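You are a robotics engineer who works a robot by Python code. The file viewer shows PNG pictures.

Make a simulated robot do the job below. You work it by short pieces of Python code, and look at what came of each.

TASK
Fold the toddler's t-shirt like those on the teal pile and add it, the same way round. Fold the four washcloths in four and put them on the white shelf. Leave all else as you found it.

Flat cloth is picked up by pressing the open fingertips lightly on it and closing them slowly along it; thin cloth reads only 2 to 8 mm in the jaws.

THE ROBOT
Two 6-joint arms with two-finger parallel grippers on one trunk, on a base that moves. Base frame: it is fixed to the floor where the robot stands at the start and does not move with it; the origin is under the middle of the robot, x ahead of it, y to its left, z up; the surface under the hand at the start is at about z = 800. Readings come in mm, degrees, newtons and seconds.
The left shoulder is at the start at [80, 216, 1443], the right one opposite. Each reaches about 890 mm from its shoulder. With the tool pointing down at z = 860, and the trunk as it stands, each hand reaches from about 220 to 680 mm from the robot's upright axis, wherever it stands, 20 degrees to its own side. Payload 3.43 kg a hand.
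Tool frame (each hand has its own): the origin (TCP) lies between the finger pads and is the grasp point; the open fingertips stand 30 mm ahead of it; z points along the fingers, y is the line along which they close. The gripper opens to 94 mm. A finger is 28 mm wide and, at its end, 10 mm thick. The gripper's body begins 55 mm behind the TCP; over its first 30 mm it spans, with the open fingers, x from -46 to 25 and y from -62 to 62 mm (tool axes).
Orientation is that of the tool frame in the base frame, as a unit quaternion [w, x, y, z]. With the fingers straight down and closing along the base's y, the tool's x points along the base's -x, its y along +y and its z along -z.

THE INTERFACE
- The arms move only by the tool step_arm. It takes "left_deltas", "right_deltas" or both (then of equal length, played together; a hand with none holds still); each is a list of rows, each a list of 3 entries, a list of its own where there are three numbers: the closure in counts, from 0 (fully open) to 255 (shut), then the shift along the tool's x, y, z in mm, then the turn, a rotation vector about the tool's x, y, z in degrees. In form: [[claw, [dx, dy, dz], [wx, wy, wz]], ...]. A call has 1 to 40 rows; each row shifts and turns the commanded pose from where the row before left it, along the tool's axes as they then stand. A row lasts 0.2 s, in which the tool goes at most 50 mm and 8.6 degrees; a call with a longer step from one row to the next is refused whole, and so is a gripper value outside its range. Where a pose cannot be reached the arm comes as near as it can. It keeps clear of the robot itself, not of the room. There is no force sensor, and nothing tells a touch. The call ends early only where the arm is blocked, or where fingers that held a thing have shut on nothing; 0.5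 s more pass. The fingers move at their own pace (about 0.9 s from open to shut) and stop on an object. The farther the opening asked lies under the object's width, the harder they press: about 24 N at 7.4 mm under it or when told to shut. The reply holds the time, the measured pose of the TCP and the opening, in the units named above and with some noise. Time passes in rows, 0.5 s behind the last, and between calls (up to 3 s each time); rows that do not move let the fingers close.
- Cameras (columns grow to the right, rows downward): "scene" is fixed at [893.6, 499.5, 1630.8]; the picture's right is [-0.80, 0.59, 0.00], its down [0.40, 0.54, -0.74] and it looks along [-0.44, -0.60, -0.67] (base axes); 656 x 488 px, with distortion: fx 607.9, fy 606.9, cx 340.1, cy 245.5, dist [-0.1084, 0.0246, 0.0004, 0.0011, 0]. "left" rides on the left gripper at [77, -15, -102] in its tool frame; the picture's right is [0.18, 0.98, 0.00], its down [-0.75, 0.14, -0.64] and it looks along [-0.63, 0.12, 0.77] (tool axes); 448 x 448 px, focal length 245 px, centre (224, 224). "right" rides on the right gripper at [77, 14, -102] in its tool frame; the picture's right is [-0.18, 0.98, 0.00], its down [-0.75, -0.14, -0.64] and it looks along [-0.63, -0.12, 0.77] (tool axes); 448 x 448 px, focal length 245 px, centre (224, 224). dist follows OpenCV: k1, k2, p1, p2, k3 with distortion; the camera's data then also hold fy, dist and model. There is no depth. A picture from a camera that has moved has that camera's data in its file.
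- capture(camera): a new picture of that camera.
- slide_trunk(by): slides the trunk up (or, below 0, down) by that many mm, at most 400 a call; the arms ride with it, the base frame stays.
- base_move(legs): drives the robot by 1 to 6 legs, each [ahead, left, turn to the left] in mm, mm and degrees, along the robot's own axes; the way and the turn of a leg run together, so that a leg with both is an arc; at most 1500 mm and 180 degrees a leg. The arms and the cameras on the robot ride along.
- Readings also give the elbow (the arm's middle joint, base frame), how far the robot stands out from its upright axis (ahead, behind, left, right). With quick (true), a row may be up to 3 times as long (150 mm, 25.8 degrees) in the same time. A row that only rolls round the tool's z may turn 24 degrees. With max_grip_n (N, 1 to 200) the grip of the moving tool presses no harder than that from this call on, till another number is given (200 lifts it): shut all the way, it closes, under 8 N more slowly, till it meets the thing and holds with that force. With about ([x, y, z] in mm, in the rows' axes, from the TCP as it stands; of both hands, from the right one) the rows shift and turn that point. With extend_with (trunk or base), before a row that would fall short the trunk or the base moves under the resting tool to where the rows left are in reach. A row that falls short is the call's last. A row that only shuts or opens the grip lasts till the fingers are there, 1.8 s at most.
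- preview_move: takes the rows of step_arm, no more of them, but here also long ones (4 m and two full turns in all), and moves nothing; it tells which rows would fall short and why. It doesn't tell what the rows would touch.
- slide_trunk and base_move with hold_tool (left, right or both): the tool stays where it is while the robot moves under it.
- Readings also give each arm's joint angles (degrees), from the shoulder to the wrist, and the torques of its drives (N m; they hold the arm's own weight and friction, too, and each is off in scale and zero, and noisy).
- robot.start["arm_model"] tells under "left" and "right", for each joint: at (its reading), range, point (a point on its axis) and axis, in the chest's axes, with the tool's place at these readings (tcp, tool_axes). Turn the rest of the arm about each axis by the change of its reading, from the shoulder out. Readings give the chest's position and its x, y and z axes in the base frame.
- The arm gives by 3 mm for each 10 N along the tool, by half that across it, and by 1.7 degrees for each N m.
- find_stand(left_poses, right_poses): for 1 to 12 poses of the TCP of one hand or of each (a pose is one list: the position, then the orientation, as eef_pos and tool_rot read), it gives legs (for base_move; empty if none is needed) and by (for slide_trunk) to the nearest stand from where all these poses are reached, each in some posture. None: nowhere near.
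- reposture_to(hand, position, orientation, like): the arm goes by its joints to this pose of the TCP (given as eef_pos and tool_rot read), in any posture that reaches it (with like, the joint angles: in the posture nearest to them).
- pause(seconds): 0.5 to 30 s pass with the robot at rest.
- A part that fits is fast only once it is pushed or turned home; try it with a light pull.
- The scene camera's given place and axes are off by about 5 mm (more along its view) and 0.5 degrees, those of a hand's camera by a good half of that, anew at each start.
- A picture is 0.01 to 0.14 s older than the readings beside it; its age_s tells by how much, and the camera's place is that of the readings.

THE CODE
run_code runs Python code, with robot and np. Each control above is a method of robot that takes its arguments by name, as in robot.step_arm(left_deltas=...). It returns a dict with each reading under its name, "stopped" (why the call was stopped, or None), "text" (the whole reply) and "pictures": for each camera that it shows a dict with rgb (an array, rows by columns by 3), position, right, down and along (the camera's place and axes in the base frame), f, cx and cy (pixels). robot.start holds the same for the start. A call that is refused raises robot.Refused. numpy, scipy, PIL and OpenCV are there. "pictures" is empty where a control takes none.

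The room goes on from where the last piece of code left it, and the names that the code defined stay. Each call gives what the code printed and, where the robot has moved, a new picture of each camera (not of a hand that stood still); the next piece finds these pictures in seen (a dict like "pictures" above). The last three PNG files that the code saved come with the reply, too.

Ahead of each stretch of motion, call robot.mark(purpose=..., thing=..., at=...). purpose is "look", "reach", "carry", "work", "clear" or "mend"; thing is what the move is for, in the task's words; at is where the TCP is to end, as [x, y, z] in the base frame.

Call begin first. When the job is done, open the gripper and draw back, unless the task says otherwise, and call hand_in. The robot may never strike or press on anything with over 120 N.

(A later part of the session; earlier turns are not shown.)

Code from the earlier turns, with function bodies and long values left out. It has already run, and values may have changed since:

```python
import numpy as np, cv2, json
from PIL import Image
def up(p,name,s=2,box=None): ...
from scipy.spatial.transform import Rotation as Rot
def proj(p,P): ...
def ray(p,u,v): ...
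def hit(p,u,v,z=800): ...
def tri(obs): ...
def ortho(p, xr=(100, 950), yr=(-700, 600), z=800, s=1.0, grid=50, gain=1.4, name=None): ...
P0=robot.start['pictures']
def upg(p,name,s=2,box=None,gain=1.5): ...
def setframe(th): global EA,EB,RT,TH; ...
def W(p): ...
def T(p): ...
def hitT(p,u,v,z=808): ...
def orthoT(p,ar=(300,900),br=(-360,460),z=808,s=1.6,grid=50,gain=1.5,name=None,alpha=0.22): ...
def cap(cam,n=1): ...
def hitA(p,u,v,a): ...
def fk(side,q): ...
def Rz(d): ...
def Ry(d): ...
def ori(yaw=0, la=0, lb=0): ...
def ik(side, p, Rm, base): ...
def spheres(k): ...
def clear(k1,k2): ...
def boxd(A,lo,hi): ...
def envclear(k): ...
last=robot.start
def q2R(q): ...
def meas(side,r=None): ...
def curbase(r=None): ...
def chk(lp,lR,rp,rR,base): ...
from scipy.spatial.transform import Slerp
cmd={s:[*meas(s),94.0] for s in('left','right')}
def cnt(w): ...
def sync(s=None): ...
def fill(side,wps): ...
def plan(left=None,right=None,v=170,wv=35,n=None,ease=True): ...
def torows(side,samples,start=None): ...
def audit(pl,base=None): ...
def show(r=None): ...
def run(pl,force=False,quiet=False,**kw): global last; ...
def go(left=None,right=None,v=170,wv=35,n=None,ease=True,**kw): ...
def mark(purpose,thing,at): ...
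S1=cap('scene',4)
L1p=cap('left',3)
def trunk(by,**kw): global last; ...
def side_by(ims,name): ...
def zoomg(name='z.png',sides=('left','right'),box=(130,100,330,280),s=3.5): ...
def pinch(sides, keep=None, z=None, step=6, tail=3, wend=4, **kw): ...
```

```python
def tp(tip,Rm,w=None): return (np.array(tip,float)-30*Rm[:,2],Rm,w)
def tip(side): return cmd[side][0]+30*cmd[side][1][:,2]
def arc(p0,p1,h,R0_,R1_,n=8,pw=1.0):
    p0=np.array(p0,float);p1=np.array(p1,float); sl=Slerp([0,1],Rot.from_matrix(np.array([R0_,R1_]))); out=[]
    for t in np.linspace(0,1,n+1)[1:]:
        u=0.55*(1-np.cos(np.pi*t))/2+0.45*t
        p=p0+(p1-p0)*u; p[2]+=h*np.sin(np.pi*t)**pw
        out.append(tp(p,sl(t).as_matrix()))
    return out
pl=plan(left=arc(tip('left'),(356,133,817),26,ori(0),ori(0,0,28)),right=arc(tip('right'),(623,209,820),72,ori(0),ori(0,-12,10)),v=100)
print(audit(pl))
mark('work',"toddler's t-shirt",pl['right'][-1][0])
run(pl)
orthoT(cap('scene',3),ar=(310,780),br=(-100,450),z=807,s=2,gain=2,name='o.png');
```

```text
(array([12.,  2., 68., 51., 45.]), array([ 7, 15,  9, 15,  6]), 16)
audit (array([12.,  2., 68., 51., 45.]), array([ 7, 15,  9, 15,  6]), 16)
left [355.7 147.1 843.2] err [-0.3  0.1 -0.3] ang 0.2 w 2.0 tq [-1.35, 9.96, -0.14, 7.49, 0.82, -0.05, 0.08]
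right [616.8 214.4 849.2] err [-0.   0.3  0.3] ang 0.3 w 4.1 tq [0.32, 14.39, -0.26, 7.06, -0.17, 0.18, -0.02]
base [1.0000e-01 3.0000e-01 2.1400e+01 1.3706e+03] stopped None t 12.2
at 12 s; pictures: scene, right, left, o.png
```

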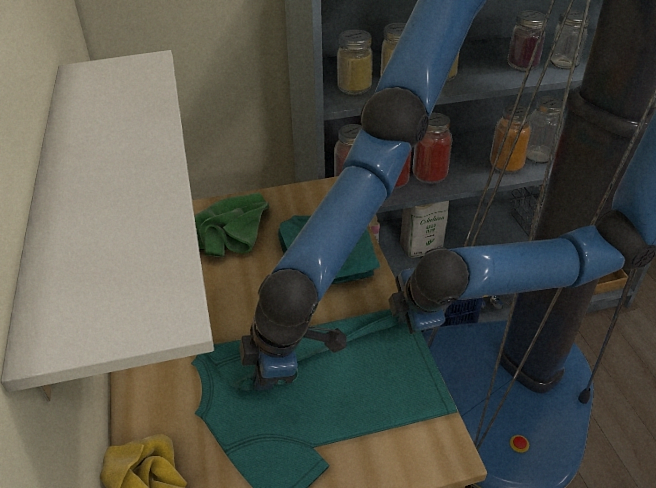

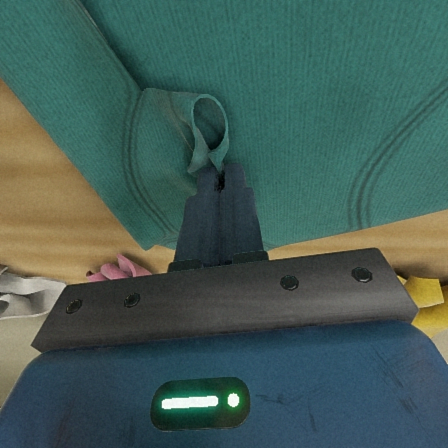

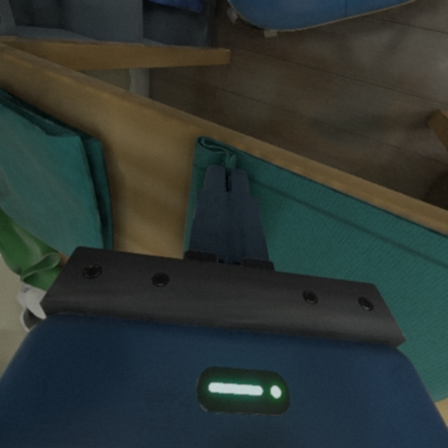

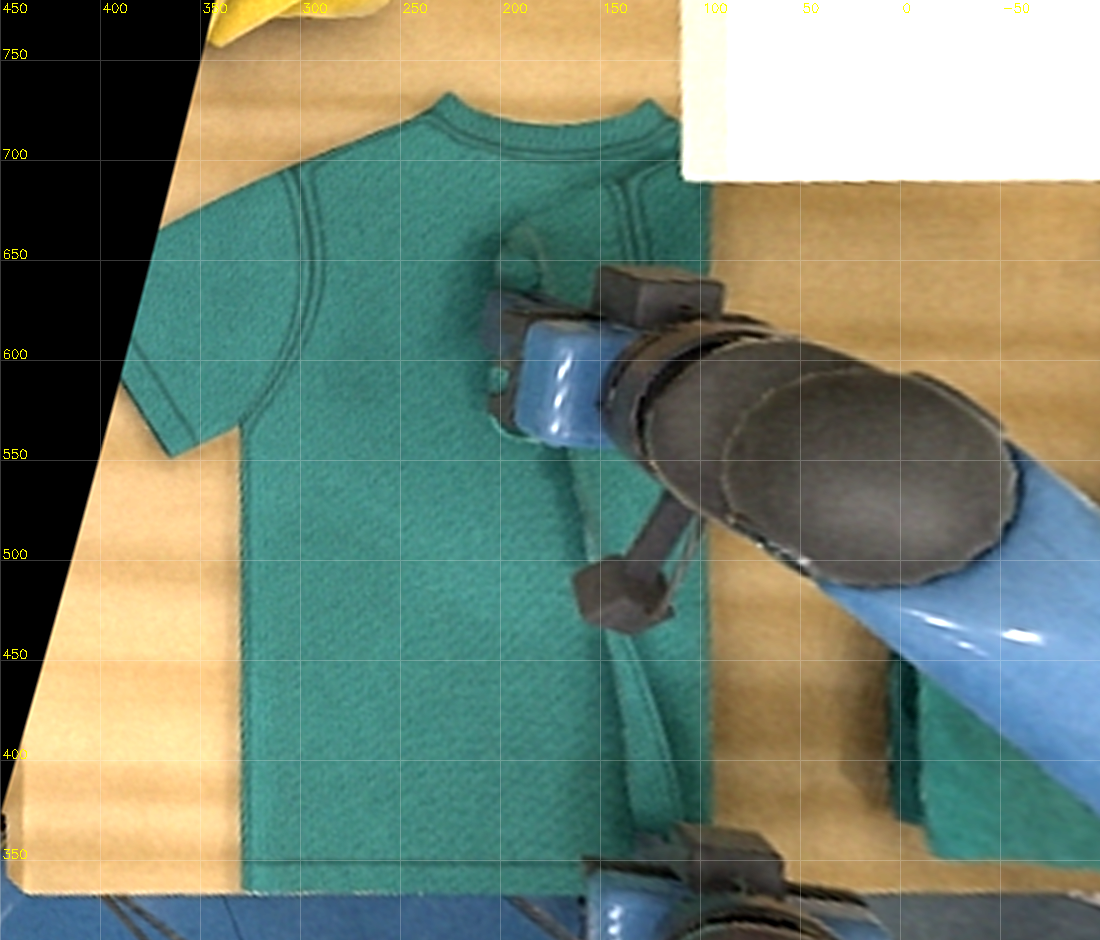

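```python
def rel(side,d,Rm=None,w=None):
    Rm=cmd[side][1] if Rm is None else Rm
    return tp(tip(side)+np.array(d,float),Rm,w)
mark('clear',"toddler's t-shirt",(356,200,890))
pl={s:[rel(s,(0,0,0),w=12),rel(s,(0,4,0),w=22),rel(s,(0,8,0),w=28),rel(s,(0,16,0),w=28),rel(s,(0,26,1),w=28),rel(s,(0,36,4),w=28)] for s in('left','right')}
pl['left']+=[rel('left',(0,46,14),ori(0,0,22),28),rel('left',(0,56,30),ori(0,0,15),28),rel('left',(0,64,46),ori(0,0,8),28),rel('left',(0,68,55),ori(0,0,2),28)]
pl['right']=[tp(tip('right')+d,Rm,w) for d,Rm,w in [((0,0,0),ori(0,-12,10),12),((0,4,0),ori(0,-12,9),22),((0,8,0),ori(0,-12,7),28),((0,16,0),ori(0,-12,4),28),((0,26,1),ori(0,-12,1),28),((0,36,4),ori(0,-12,-2),28),((-2,44,14),ori(0,-12,-4),28),((-5,50,30),ori(0,-12,-5),28),((-10,54,46),ori(0,-12,-5),28),((-14,56,55),ori(0,-12,-5),28)]]
run(pl)
orthoT(cap('scene',3),ar=(310,780),br=(-100,450),z=807,s=2,gain=2,name='o.png');
```

```text
audit (array([ 1.,  2., 46., 51., 74.]), array([9, 0, 9, 0, 0]), 10)
left [356.2 201.9 902.2] err [ 0.2 -0.2  0.2] ang 0.3 w 28.0 tq [0.21, 11.84, -0.04, 7.2, 0.18, -0.07, 0.02]
right [602.7 261.9 904.3] err [-0.1 -0.5  0.1] ang 0.3 w 28.1 tq [0.49, 13.88, -0.26, 7.9, -0.05, 0.4, 0.01]
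base [ 2.0000e-01 -3.0000e-01  2.1400e+01  1.3706e+03] stopped None t 15.0
at 15 s; pictures: scene, right, left, o.png
```

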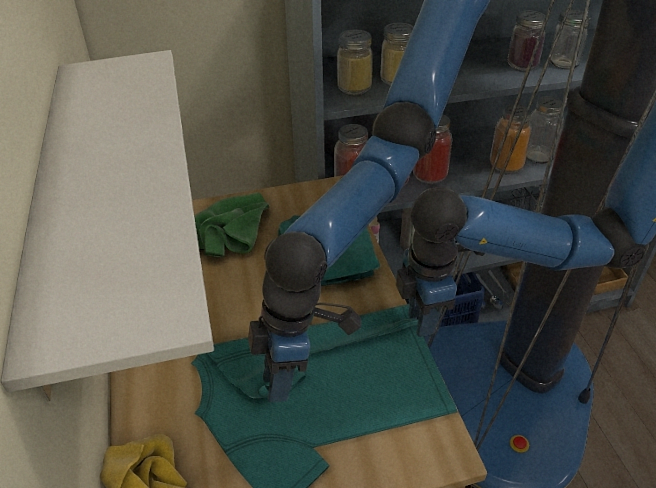

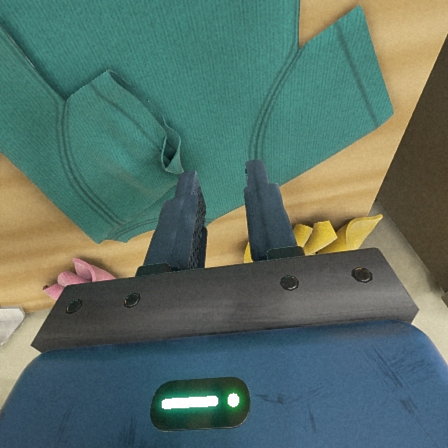

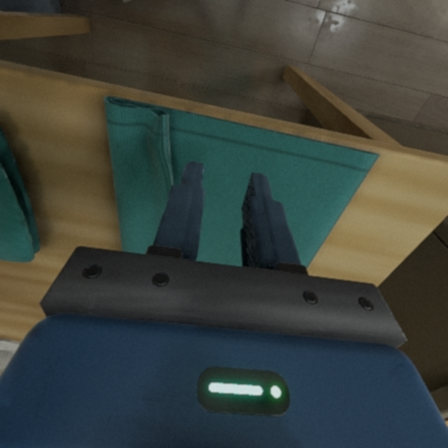

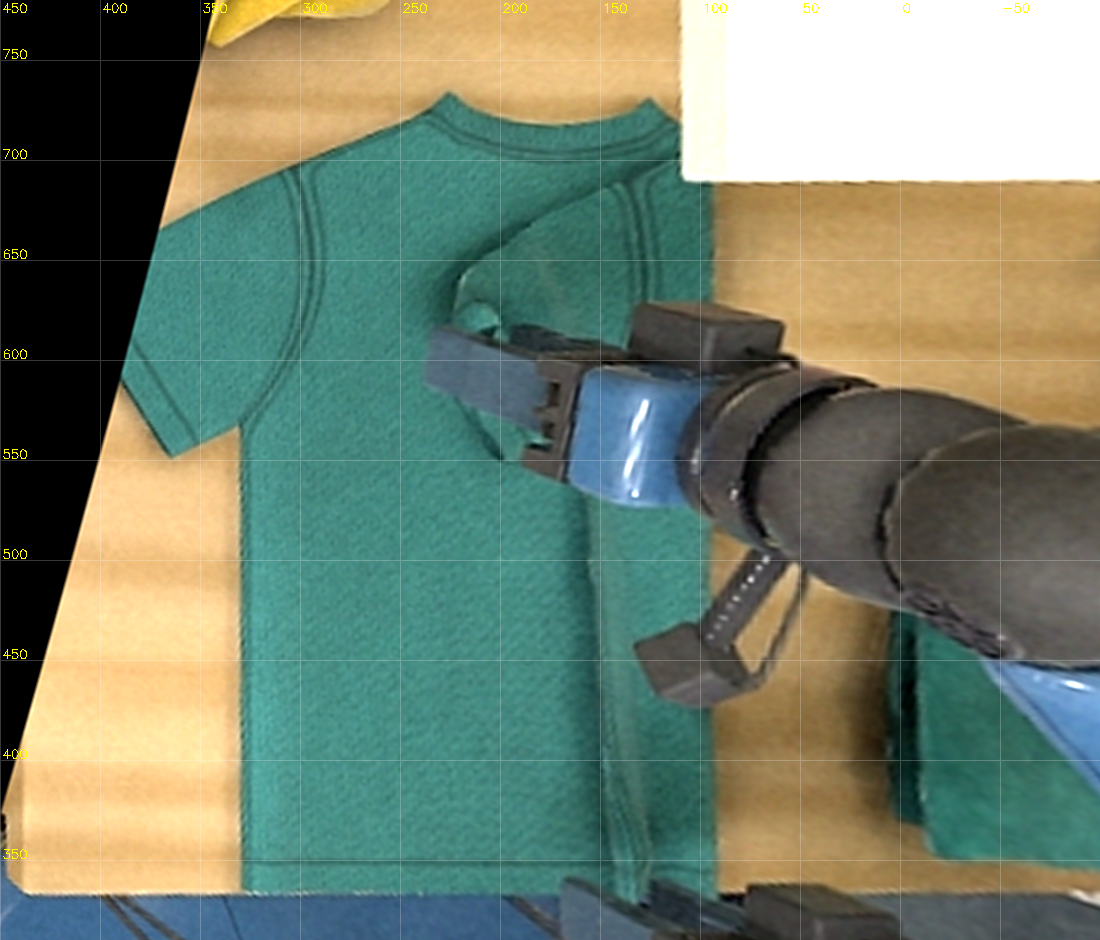

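```python
L3=cap('left',3);R3=cap('right',3)
def crop(p,box,s,gain=None):
    a=p['rgb'][box[1]:box[3],box[0]:box[2]].astype(float)
    g=gain or min(3,135/max(np.percentile(a,75),1))
    return cv2.resize(np.clip(a*g,0,255).astype(np.uint8),None,fx=s,fy=s,interpolation=cv2.INTER_CUBIC)
side_by([crop(L3,(80,70,230,260),4.5),crop(R3,(40,50,230,260),4.5)],'a.png')
side_by([orthoT(L3,ar=(310,780),br=(60,440),z=807,s=2,gain=2,grid=20),orthoT(R3,ar=(310,780),br=(60,440),z=807,s=2,gain=1.4,grid=20)],'b.png')
for B in [(0,200,21.4,1370),(0,240,10,1370),(10,260,0,1370),(0,300,0,1370),(0,380,-21,1370)]:
  print(B)
  if B[2]>-10:
    for a in [((354,312,832),ori(0),(620,383,832),ori(0)),((354,258,870),ori(0,0,-10),(620,258,920),ori(0,-10,0)),((354,210,845),ori(0,0,-28),(620,140,845),ori(0,-10,-20))]: print(chk(*a,B)[0])
  else:
    for a in [((354,312,832),ori(0),(620,383,832),ori(0)),((354,258,870),ori(0,0,-10),(620,258,920),ori(0,-10,0)),((354,210,845),ori(0,0,-28),(620,140,845),ori(0,-10,-10))]: print(chk(*a[2:],*a[:2],B)[0])
```

```text
(0, 200, 21.4, 1370)
[14.  4. 43. 64. 64.]
[ 4. 14.  2. 95. 56.]
[ 3. 29. -9. 52. 61.]
(0, 240, 10, 1370)
[13. -6. 55. 64. 64.]
[  2.  17. -12.  95.  56.]
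[  0.  30. -19.  52.  61.]
(10, 260, 0, 1370)
[ 13. -14.  50.  64.  64.]
[  0.  20. -19.  95.  56.]
[ -3.  32. -23.  52.  61.]
(0, 300, 0, 1370)
[13. -9. 43. 64. 64.]
[  1.  20. -34.  95.  56.]
[ -1.  32. -39.  52.  61.]
(0, 380, -21, 1370)
[21. 14. 75. 64. 64.]
[17.  9. 66. 56. 95.]
[-10.  14. 100.  70.  52.]
at 15 s; pictures: a.png, b.png
```

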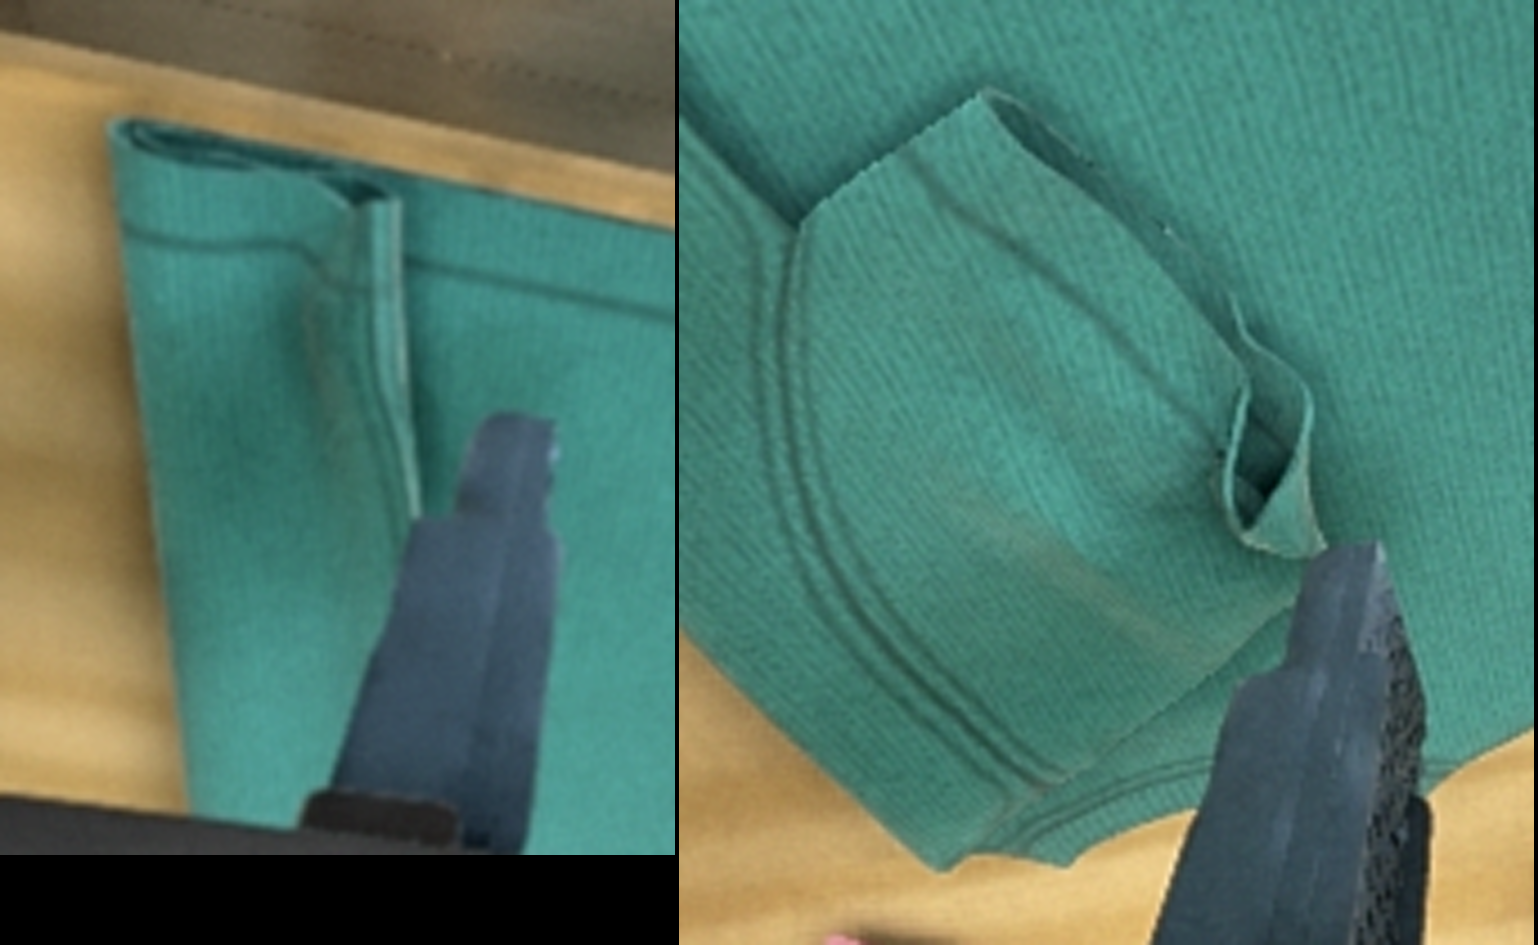

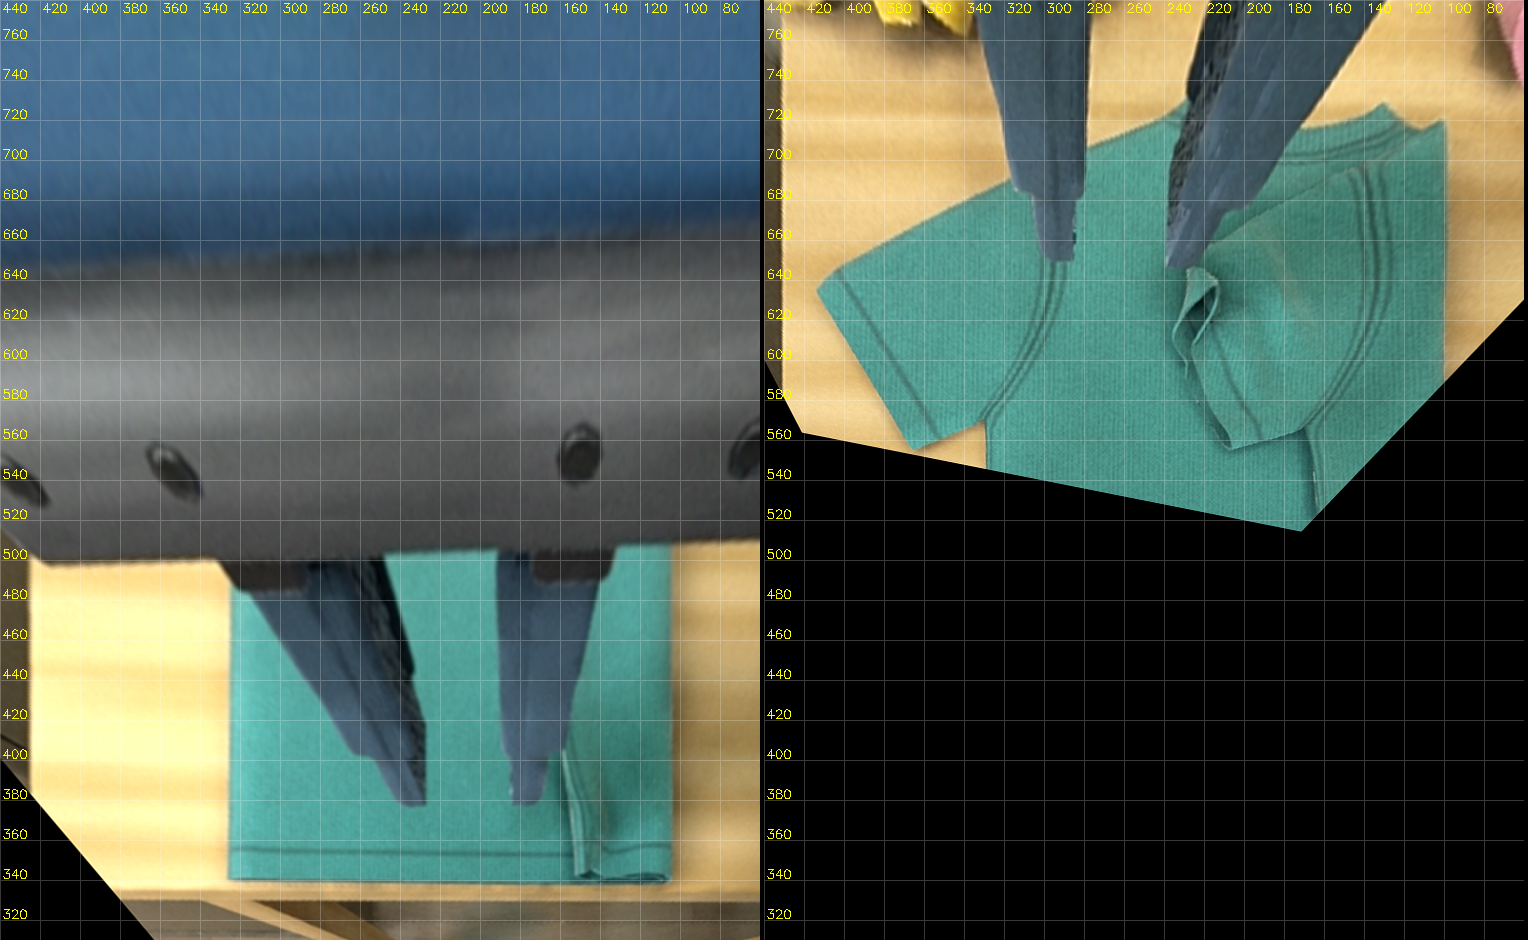

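```python
ims=[orthoT(p,ar=(-600,700),br=(-600,1000),z=0,s=0.4,grid=200,gain=2) for p in (S1,P0['left'],L3,L1p)]
Image.fromarray(np.vstack([np.hstack(ims[:2]),np.hstack(ims[2:])])).save('a.png')
import itertools
def score(poses,B):
    m=np.array([chk(*a,B)[0] for a in poses]).min(0); return min(m[0],m[1],(m[2]-15)/3), m
res=[]
for ra,rb,h,cz in itertools.product((0,30),(80,120,160,200),(0,10,21.4,30),(1340,1370,1400)):
    poses=[((354,312,832),ori(0),(620,383,832),ori(0)),((354,258,860),ori(0,0,-5),(620,258,905),ori(0,-5,-10)),((354,216,845),ori(0,0,-15),(620,140,845),ori(0,-5,-25))]
    s,m=score(poses,(ra,rb,h,cz)); res.append((s,(ra,rb,h,cz),m))
res.sort(key=lambda x:-x[0])
for x in res[:12]: print(x)
```

```text
(np.float64(10.0), (30, 160, 30, 1400), array([12., 10., 53., 64., 49.]))
(np.float64(8.0), (0, 160, 30, 1370), array([ 9.,  8., 47., 64., 49.]))
(np.float64(7.0), (30, 160, 30, 1370), array([ 7., 14., 49., 64., 49.]))
(np.float64(7.0), (30, 200, 21.4, 1400), array([10.,  7., 41., 64., 49.]))
(np.float64(6.0), (30, 120, 30, 1370), array([ 7.,  6., 65., 64., 49.]))
(np.float64(6.0), (30, 200, 30, 1370), array([ 7., 13., 33., 64., 49.]))
(np.float64(5.666666666666667), (30, 200, 30, 1400), array([13., 18., 32., 64., 49.]))
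(np.float64(5.0), (0, 200, 30, 1400), array([14., 11., 30., 64., 49.]))
(np.float64(5.0), (30, 200, 21.4, 1370), array([ 5., 14., 40., 64., 49.]))
(np.float64(4.333333333333333), (0, 200, 30, 1370), array([ 9., 14., 28., 64., 49.]))
(np.float64(4.0), (0, 160, 30, 1340), array([ 4., 11., 41., 64., 49.]))
(np.float64(4.0), (0, 200, 21.4, 1370), array([ 7.,  4., 37., 64., 49.]))
at 15 s; pictures: a.png
```

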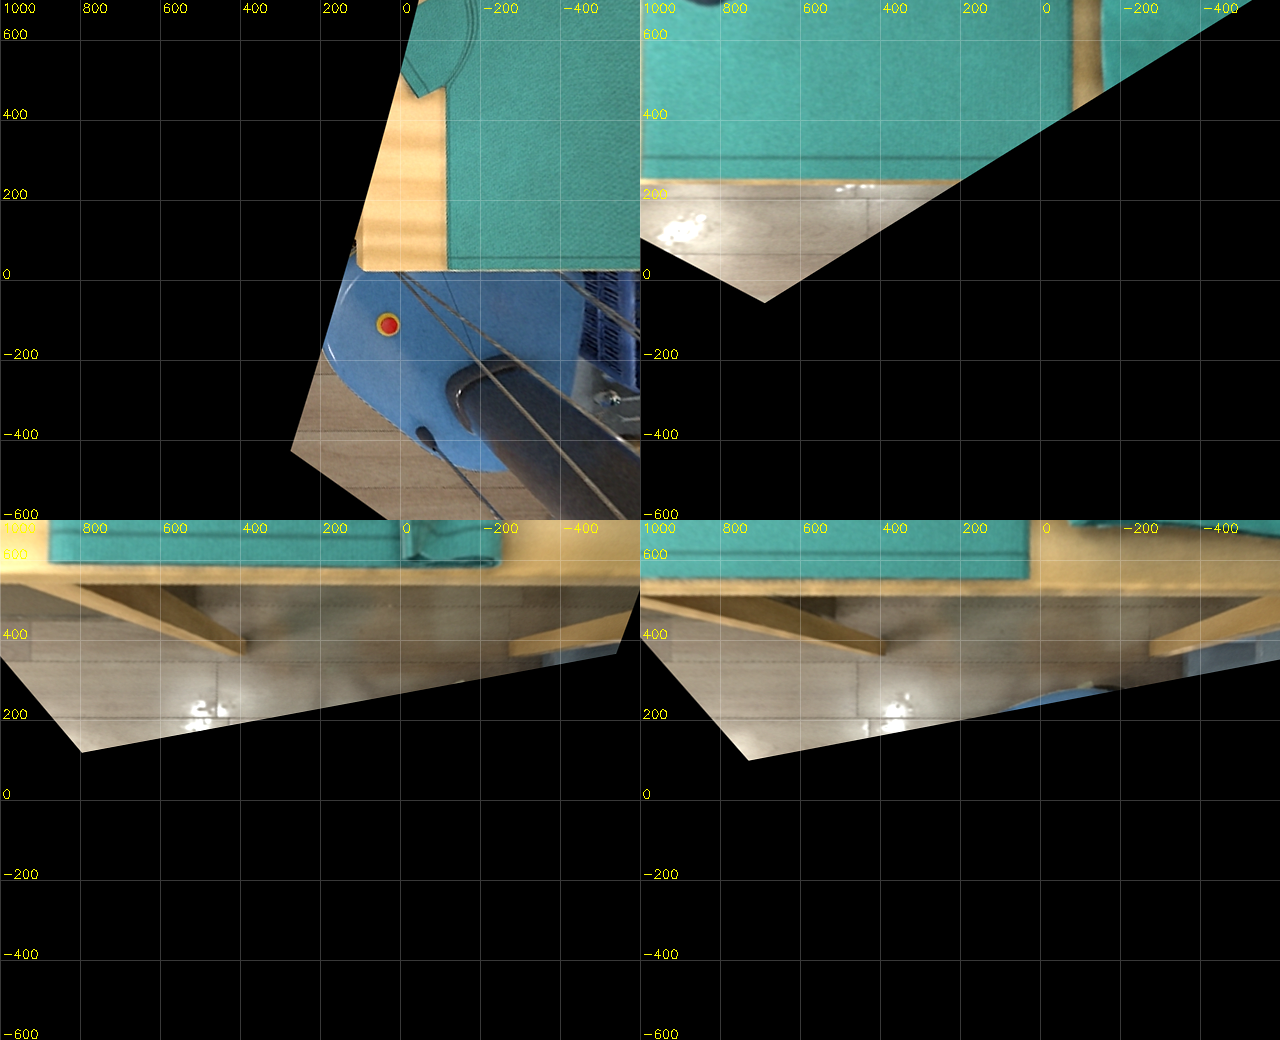

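```python
def base_to(a,b,h,**kw):
    global last
    B=curbase(); d=Rz(B[2]).T@np.array([a-B[0],b-B[1],0]); dh=h-B[2]
    # a leg is an arc: turn the chord back by half the turn
    if abs(dh)>0.5:
        t=np.radians(dh); d=Rz(-dh/2)@d*(t/2)/np.sin(t/2)
    else: dh=0
    last=robot.base_move(legs=[[float(d[0]),float(d[1]),float(dh)]],**kw)
    B2=curbase()
    for s in cmd:
        if kw.get('hold_tool') in (s,'both'): continue
        Rr=Rz(B2[2]-B[2]); cmd[s][0]=Rr@(cmd[s][0]-[B[0],B[1],B[3]])+[B2[0],B2[1],B2[3]]; cmd[s][1]=Rr@cmd[s][1]
    show()
np.set_printoptions(suppress=True)
mark('reach',"toddler's t-shirt",(356,310,880))
base_to(30,190,curbase()[2])
print(last['text'])
```

```text
left [386.6 397.5 900.2] err [-0.5 -3.2 -1.8] ang 0.7 w 28.0 tq [-0.94, 11.53, -0.35, 7.62, 0.41, -0.09, -0.04]
right [633.6 458.3 901.9] err [-0.2 -3.4 -2.3] ang 0.5 w 28.1 tq [0.84, 13.66, -0.13, 7.77, -0.14, 0.21, 0.03]
base [  31.9  197.4   21.5 1370.6] stopped None t 16.4
clock: 16.4
left_eef_pos: [505.0, 229.0, 900.2]
left_tool_rot: [-0.003, 0.185, 0.982, -0.023]
left_width: 28.0
left_joint angles: [-24.5, 2.9, 0.0, 111.3, 2.6, -113.9, 4.1]
left_joint torques: [-0.94, 11.53, -0.35, 7.62, 0.41, -0.09, -0.04]
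left_elbow: [227.0, 359.0, 1011.0]
right_eef_pos: [757.1, 195.5, 901.9]
right_tool_rot: [0.108, 0.185, 0.977, 0.021]
right_width: 28.1
right_joint angles: [-24.2, 40.4, 0.0, 53.6, -5.0, -82.2, 46.0]
right_joint torques: [0.84, 13.66, -0.13, 7.77, -0.14, 0.21, 0.03]
right_elbow: [418.0, 59.0, 1119.0]
trunk travel left (down, up): [-702.0, 138.0]
robot x, y, heading: [94.0, 163.2, 0.4]
stands out: [690.0, 410.0, 360.0, 360.0]
chest position: [101.7, 172.2, 1370.6]
chest axes: [[1.0, 0.0025, -0.0033], [-0.0025, 1.0, -0.005], [0.0032, 0.005, 1.0]]
at 16 s; pictures: scene, right, left
```

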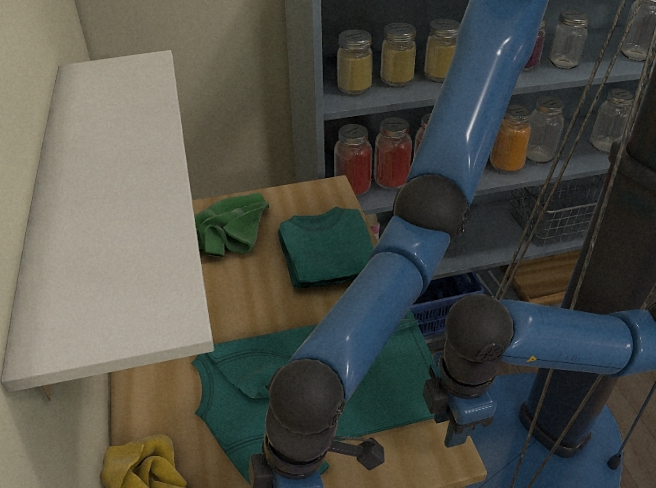

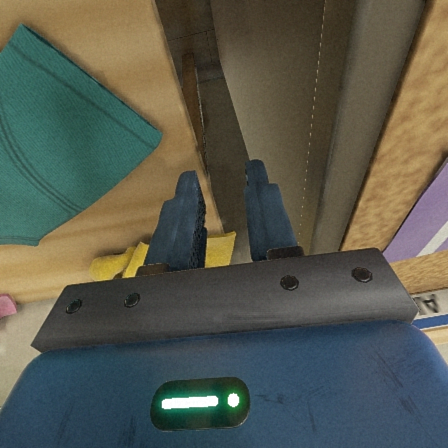

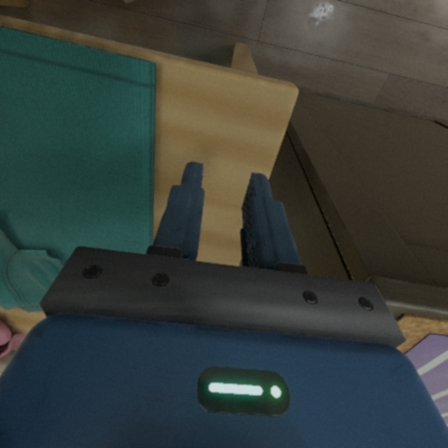

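```python
def refresh():
    global last
    r=robot.capture(camera='scene')
    if 'left_eef_pos' in r: last=r
    return r
r=refresh(); print(r.keys()); show(); print(last['chest axes'])
L4=cap('left',3);R4=cap('right',3)
side_by([orthoT(L4,ar=(310,780),br=(160,460),z=806,s=2.2,gain=2,grid=20),orthoT(R4,ar=(310,780),br=(160,460),z=806,s=2.2,gain=1.4,grid=20)],'b.png')
```

```text
dict_keys(['stopped', 'text', 'taken', 'pictures'])
left [386.6 397.5 900.2] err [-0.5 -3.2 -1.8] ang 0.7 w 28.0 tq [-0.94, 11.53, -0.35, 7.62, 0.41, -0.09, -0.04]
right [633.6 458.3 901.9] err [-0.2 -3.4 -2.3] ang 0.5 w 28.1 tq [0.84, 13.66, -0.13, 7.77, -0.14, 0.21, 0.03]
base [  31.9  197.4   21.5 1370.6] stopped None t 16.4
[[1.0, 0.0025, -0.0033], [-0.0025, 1.0, -0.005], [0.0032, 0.005, 1.0]]
at 16 s; pictures: b.png
```

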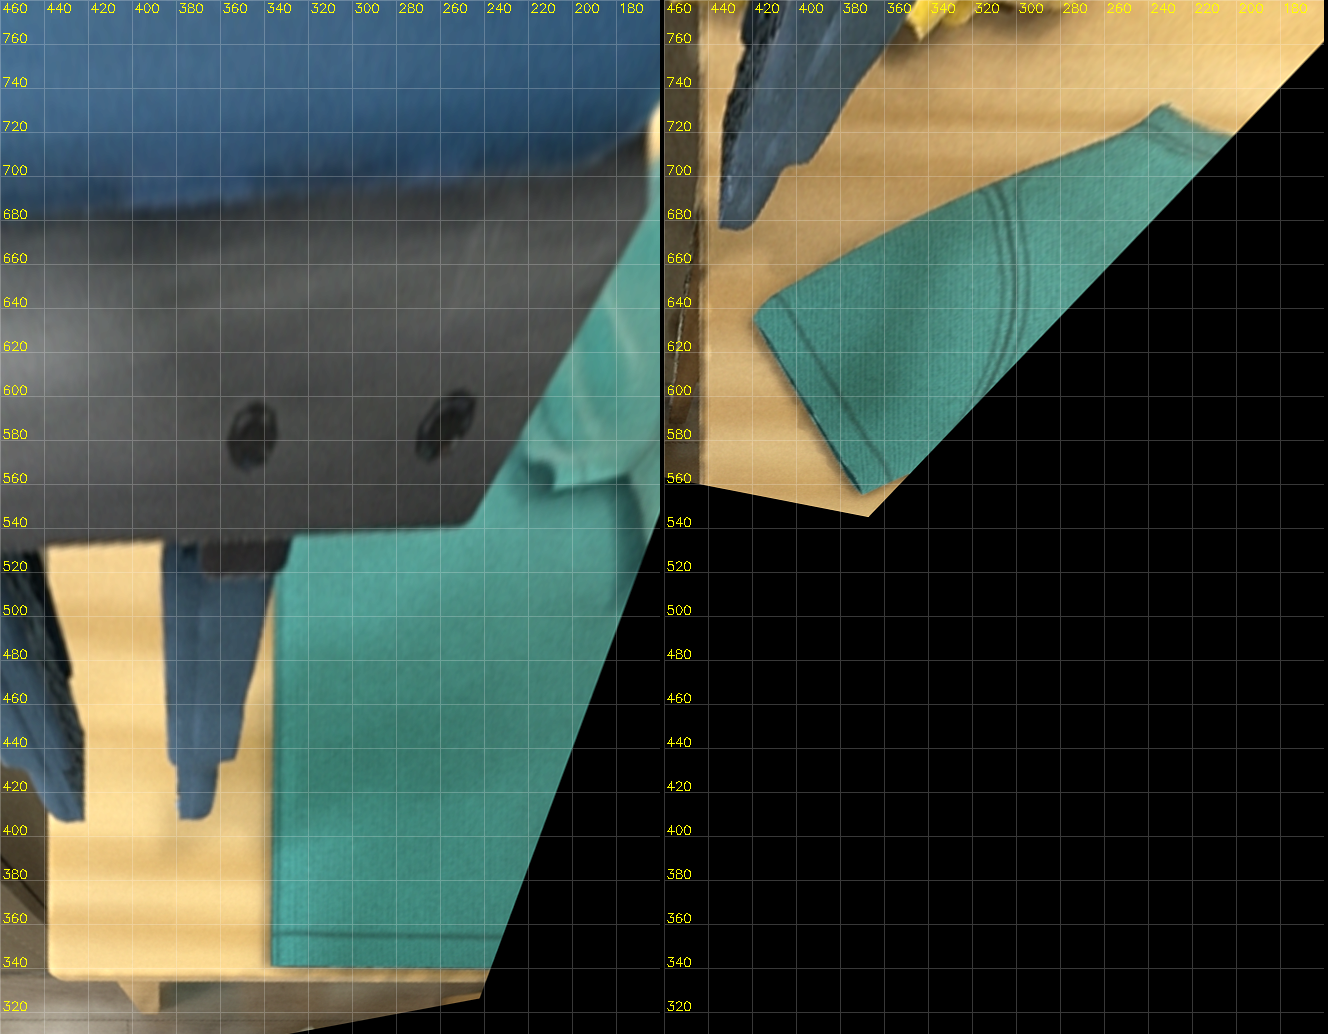

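```python
def resync_after_base():
    # commanded poses ride with the base; take the sway of the trunk out of the reading
    A=RT.T@np.array(last['chest axes']).T; c=T(last['chest position']); x,y,h=last['robot x, y, heading']
    H=Rz(np.degrees(np.arctan2(A[1,0],A[0,0]))); Cc=H@A.T
    foot=c-A[:,2]*(c[2]-100)/A[2,2]
    for s in cmd:
        p,Rm=meas(s); cmd[s][0]=foot+Cc@(p-foot); cmd[s][1]=Cc@Rm
resync_after_base(); print(cmd)
mark('reach',"toddler's t-shirt",(357,318,832))
go(left=[((362,332,878),ori(0),25),((357,318,850),)],right=[((626,405,878),ori(0),28),((625,390,850),)],v=130)
def hv(sides=('left','right'),z=806,half=60,s=5,name='h.png',off=(0,0)):
    ims=[]
    for k in sides:
        p=cap(k,2); c=tip(k)+[off[0],off[1],0]; g=min(3,130/np.percentile(p['rgb'][:230],75))
        im=orthoT(p,ar=(round(c[0])-half,round(c[0])+half),br=(round(c[1])-half,round(c[1])+half),z=z,s=s,gain=g,grid=20)
        pm,Rm=meas(k); w=last[k+'_width']
        for sg in(1,-1):
            q=np.array([pm+Rm@[x,sg*y,30] for x,y in((-14,w/2),(14,w/2),(14,w/2+10),(-14,w/2+10))])
            cv2.polylines(im,[np.stack([(round(c[1])+half-q[:,1])*s,(round(c[0])+half-q[:,0])*s],1).astype(np.int32)],True,(255,0,0),1)
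        ims.append(im)
    side_by(ims,name)
hv()
```

```text
{'left': [array([385.64051156, 392.78405415, 901.81933594]), array([[-0.99999581, -0.00096426,  0.0039027 ],
       [-0.00112865,  0.99920063, -0.04046541],
       [-0.00378204, -0.04050884, -0.99918966]]), 28], 'right': [array([632.58172985, 453.56934543, 904.15855594]), array([[-0.97887104, -0.00764184,  0.20435474],
       [ 0.01027091,  0.9962204 ,  0.08648726],
       [-0.20416555,  0.0867194 , -0.97510585]]), 28]}
audit (array([ 1., 15., 39., 82., 49.]), array([0, 4, 3, 4, 1]), 5)
left [357.3 317.6 850. ] err [ 0.3 -0.4  0. ] ang 0.3 w 25.1 tq [0.38, 9.34, -0.26, 7.64, 0.02, -0.07, 0.02]
right [624.8 390.  850.4] err [-0.2  0.   0.4] ang 0.3 w 28.1 tq [0.3, 13.59, -0.09, 7.75, -0.01, -0.02, 0.01]
base [  30.2  190.    21.6 1370.6] stopped None t 18.6
at 19 s; pictures: scene, right, left, h.png
```

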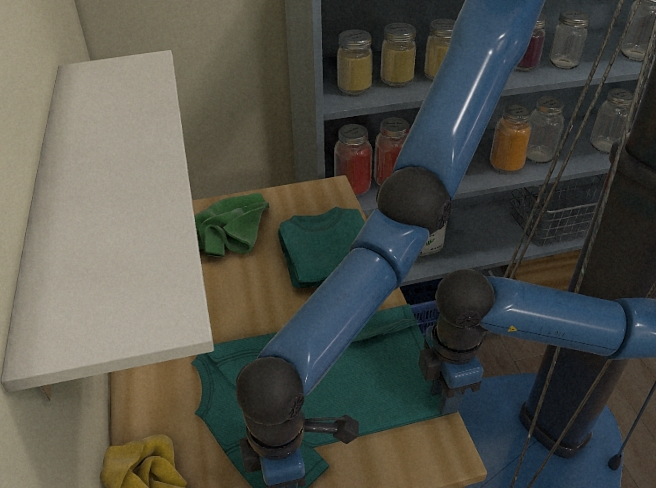

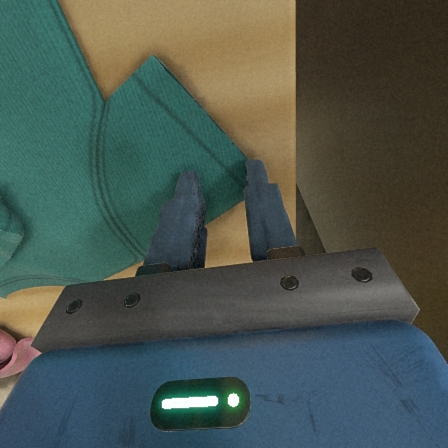

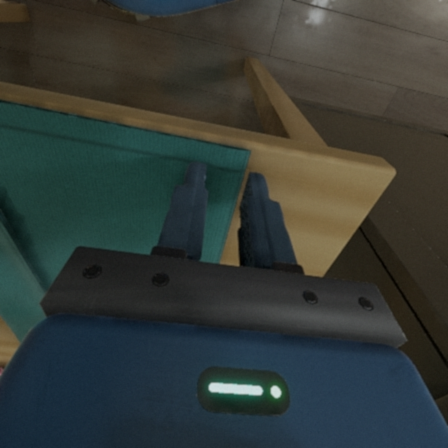

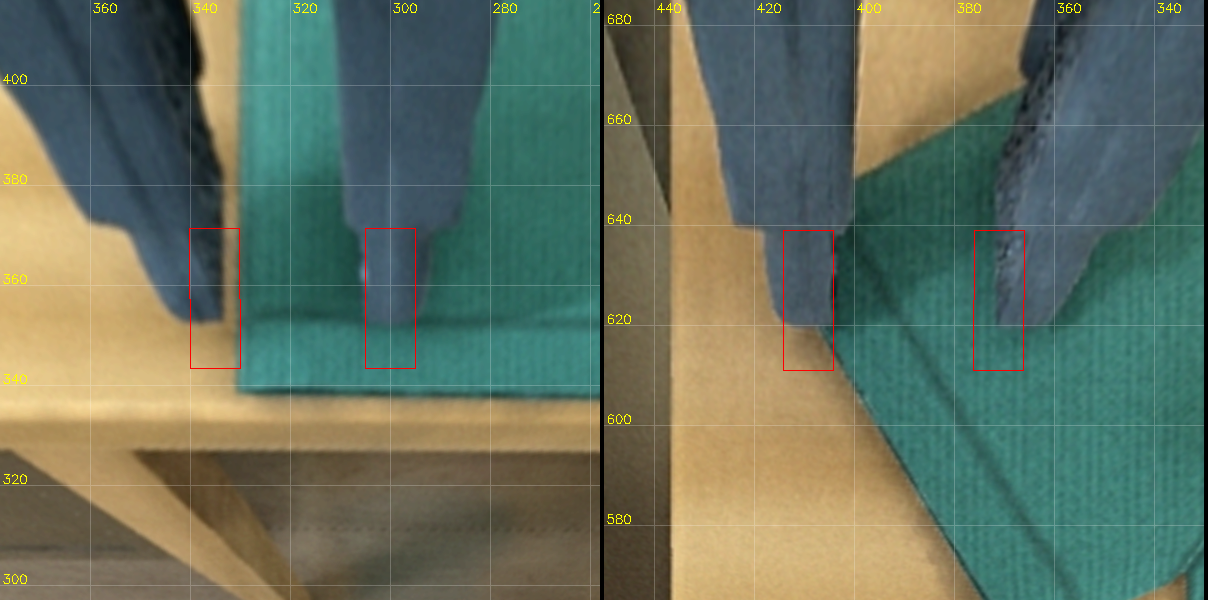

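```python
go(left=[((356,314,838),),((356,314,830.5),)],right=[((625,388.5,838),),((625,388.5,830.5),)],v=50)
mark('work',"toddler's t-shirt",(356,304,831))
pinch(['left','right'],{'left':(0,-1,0),'right':(0,-1,0)})
zoomg()
```

```text
audit (array([10.,  8., 44., 62., 62.]), array([0, 3, 0, 3, 0]), 4)
left [356.3 313.7 832.4] err [ 0.3 -0.3  1.9] ang 0.5 w 24.9 tq [0.21, 7.2, -0.34, 5.35, 0.24, -0.14, 0.04]
right [624.4 389.1 832.8] err [-0.6  0.6  2.3] ang 0.3 w 28.1 tq [-0.53, 12.75, -0.14, 6.16, 0.12, 0.02, 0.03]
base [  29.2  189.9   21.5 1370.8] stopped None t 19.7
audit (array([13.,  9., 43., 62., 61.]), array([0, 0, 4, 0, 4]), 6)
left [356.5 303.5 832.4] err [0.5 0.  1.9] ang 0.3 w 1.7 tq [-0.65, 8.03, -0.35, 6.07, 0.26, 0.03, 0.03]
right [625.2 377.8 832.7] err [0.2 1.3 2.2] ang 0.3 w 1.8 tq [0.54, 11.83, -0.29, 5.93, -0.09, -0.1, 0.01]
base [  29.1  190.2   21.6 1370.6] stopped None t 21.8
at 22 s; pictures: scene, right, left, z.png
```

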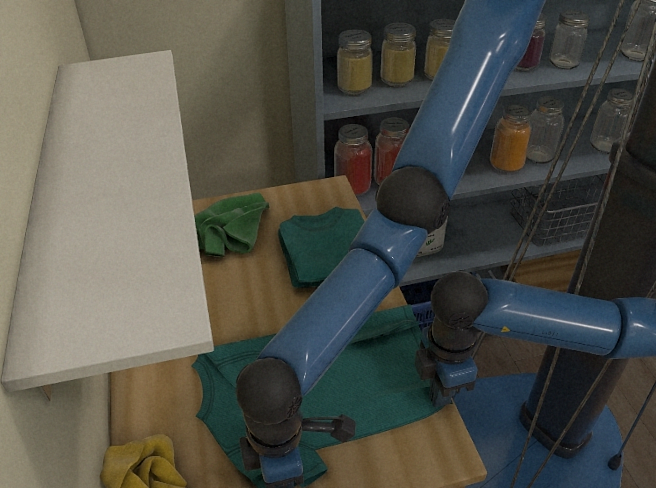

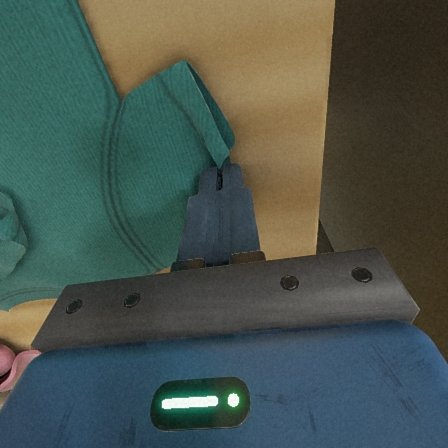

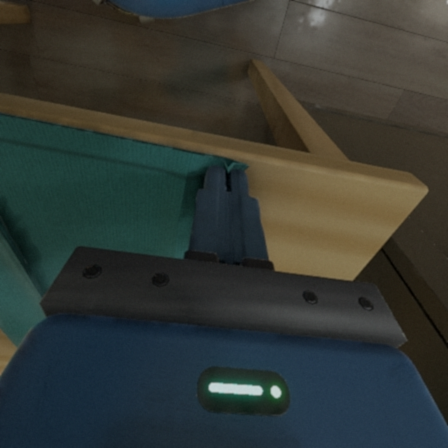

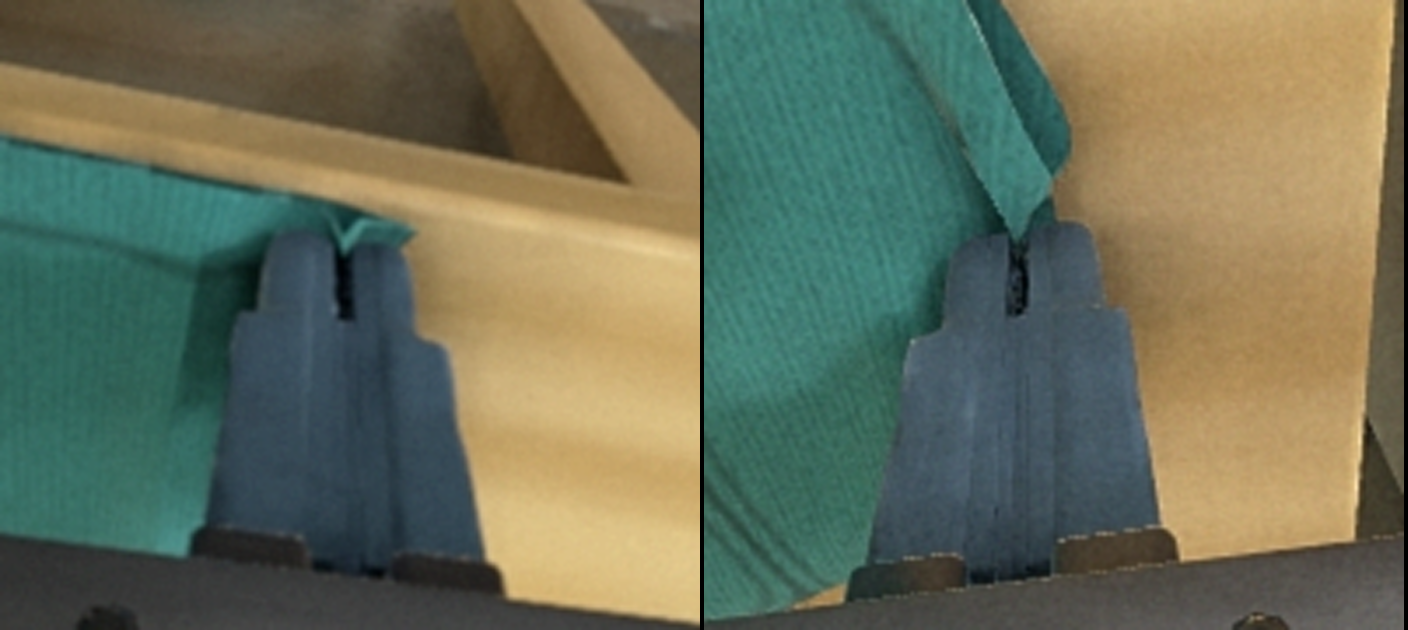

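```python
pl=plan(left=arc(tip('left'),(356,222,817),28,ori(0),ori(0,0,-16)),right=arc(tip('right'),(625,150,826),74,ori(0),ori(0,-3,-28)),v=100)
print(audit(pl))
mark('work',"toddler's t-shirt",pl['right'][-1][0])
run(pl)
def sc(ar=(310,780),br=(-100,450),z=807,s=2,name='o.png',grid=50):
    p=cap('scene',3); orthoT(p,ar=ar,br=br,z=z,s=s,gain=1.9,name=name,grid=grid); return p
sc();
```

```text
(array([ 3., 13., 38., 65., 30.]), array([10,  8,  2,  0,  7]), 16)
audit (array([ 3., 13., 38., 65., 30.]), array([10,  8,  2,  0,  7]), 16)
left [356.8 228.3 861.6] err [ 0.8 14.6 15.8] ang 3.8 w 1.5 tq [-0.48, 13.27, -0.6, 8.27, -0.14, -0.15, 0.02]
right [622.7 162.3 887.1] err [-0.8 26.4 34.7] ang 4.8 w 1.8 tq [-0.26, 9.2, -0.19, 8.02, 0.3, 0.06, 0.05]
base [  30.2  190.    21.6 1370.6] stopped None t 24.9
at 25 s; pictures: scene, right, left, o.png
```

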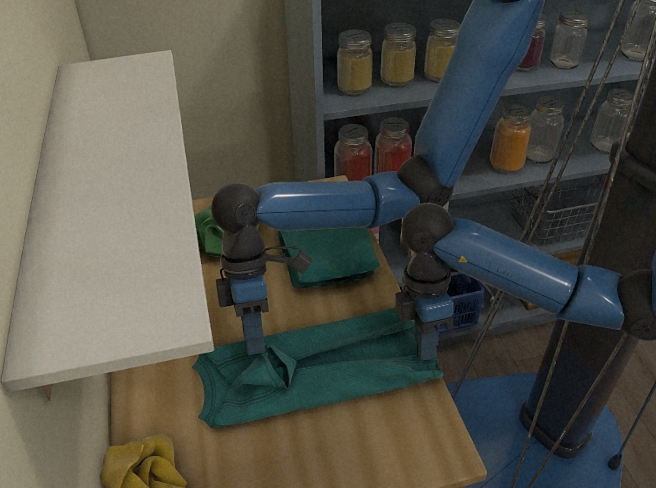

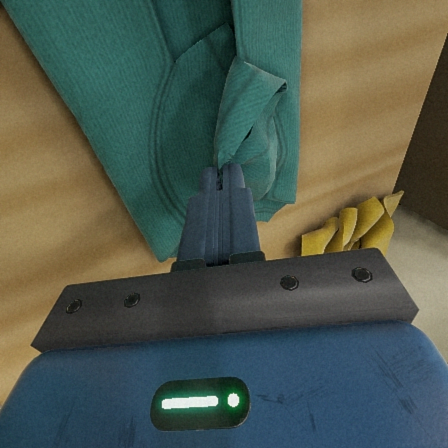

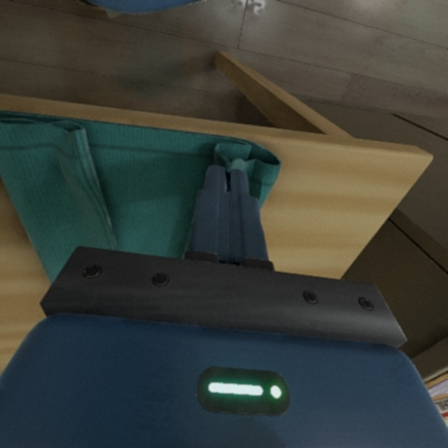

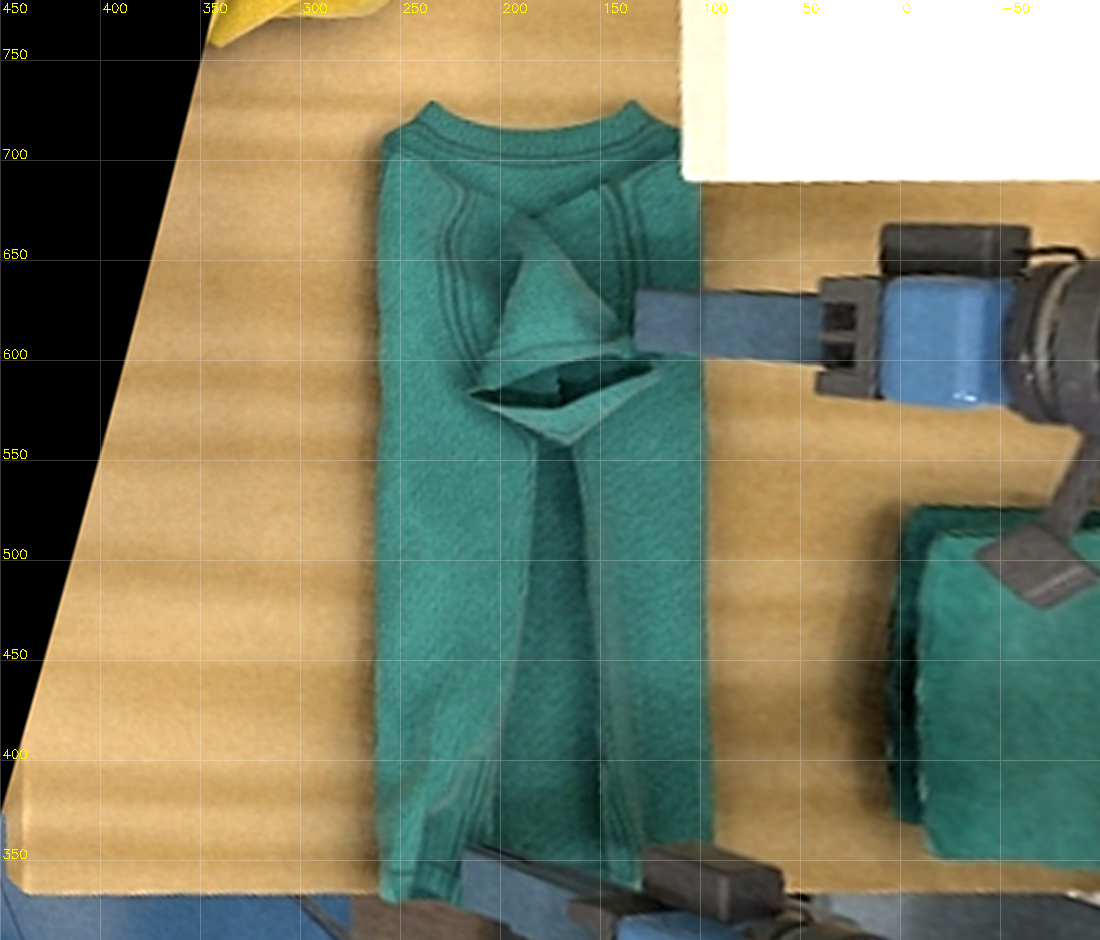

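```python
print(last['text']); print([k for k in last])
for i in range(10,16): print(i,pl['left'][i][0].round(1),pl['right'][i][0].round(1))
```

```text
clock: 24.9
left_eef_pos: [415.5, 82.4, 861.6]
left_tool_rot: [0.018, 0.186, 0.977, 0.105]
left_width: 1.5
left_joint angles: [-56.8, 8.5, 0.0, 96.1, -10.6, -111.5, 31.9]
left_joint torques: [-0.48, 13.27, -0.6, 8.27, -0.14, -0.15, 0.02]
left_elbow: [226.0, 307.0, 1018.0]
left hand out of reach, approached as far as the arm can: row 13 (row 13: the arm would meet the robot's body; short by 6.0 mm and 1.0 degrees)
right_eef_pos: [639.0, -76.1, 887.1]
right_tool_rot: [0.059, 0.18, 0.962, 0.194]
right_width: 1.8
right_joint angles: [13.3, 13.2, 0.0, 92.3, 22.9, -98.6, 12.9]
right_joint torques: [-0.26, 9.2, -0.19, 8.02, 0.3, 0.06, 0.05]
right_elbow: [294.0, -76.0, 1026.0]
left joints allow a turn about the tool's z of: [200.0, -140.0]
right joints allow a turn about the tool's z of: [160.0, -180.0]
trunk travel left (down, up): [-702.0, 138.0]
robot x, y, heading: [93.5, 163.4, 0.5]
stands out: [580.0, 410.0, 360.0, 370.0]
chest position: [97.4, 165.9, 1370.6]
chest axes: [[1.0, 0.0028, -0.0001], [-0.0028, 1.0, 0.0001], [0.0002, -0.0001, 1.0]]
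['stopped', 'text', 'clock', 'left_eef_pos', 'left_tool_rot', 'left_width', 'left_joint angles', 'left_joint torques', 'left_elbow', 'left hand out of reach, approached as far as the arm can', 'right_eef_pos', 'right_tool_rot', 'right_width', 'right_joint angles', 'right_joint torques', 'right_elbow', "left joints allow a turn about the tool's z of", "right joints allow a turn about the tool's z of", 'trunk travel left (down, up)', 'robot x, y, heading', 'stands out', 'chest position', 'chest axes', 'pictures']
10 [356.  237.2 865.3] [623.9 198.3 908.9]
11 [356.  230.2 862.3] [623.8 179.4 899.4]
12 [356.  223.7 858. ] [623.7 162.2 886.6]
13 [356.  218.4 852.7] [623.6 148.  871.4]
14 [356.  215.1 848.1] [623.5 139.4 858.7]
15 [356.  213.7 845.8] [623.5 135.9 852.4]
at 25 s; pictures: none, as the robot has not moved
```

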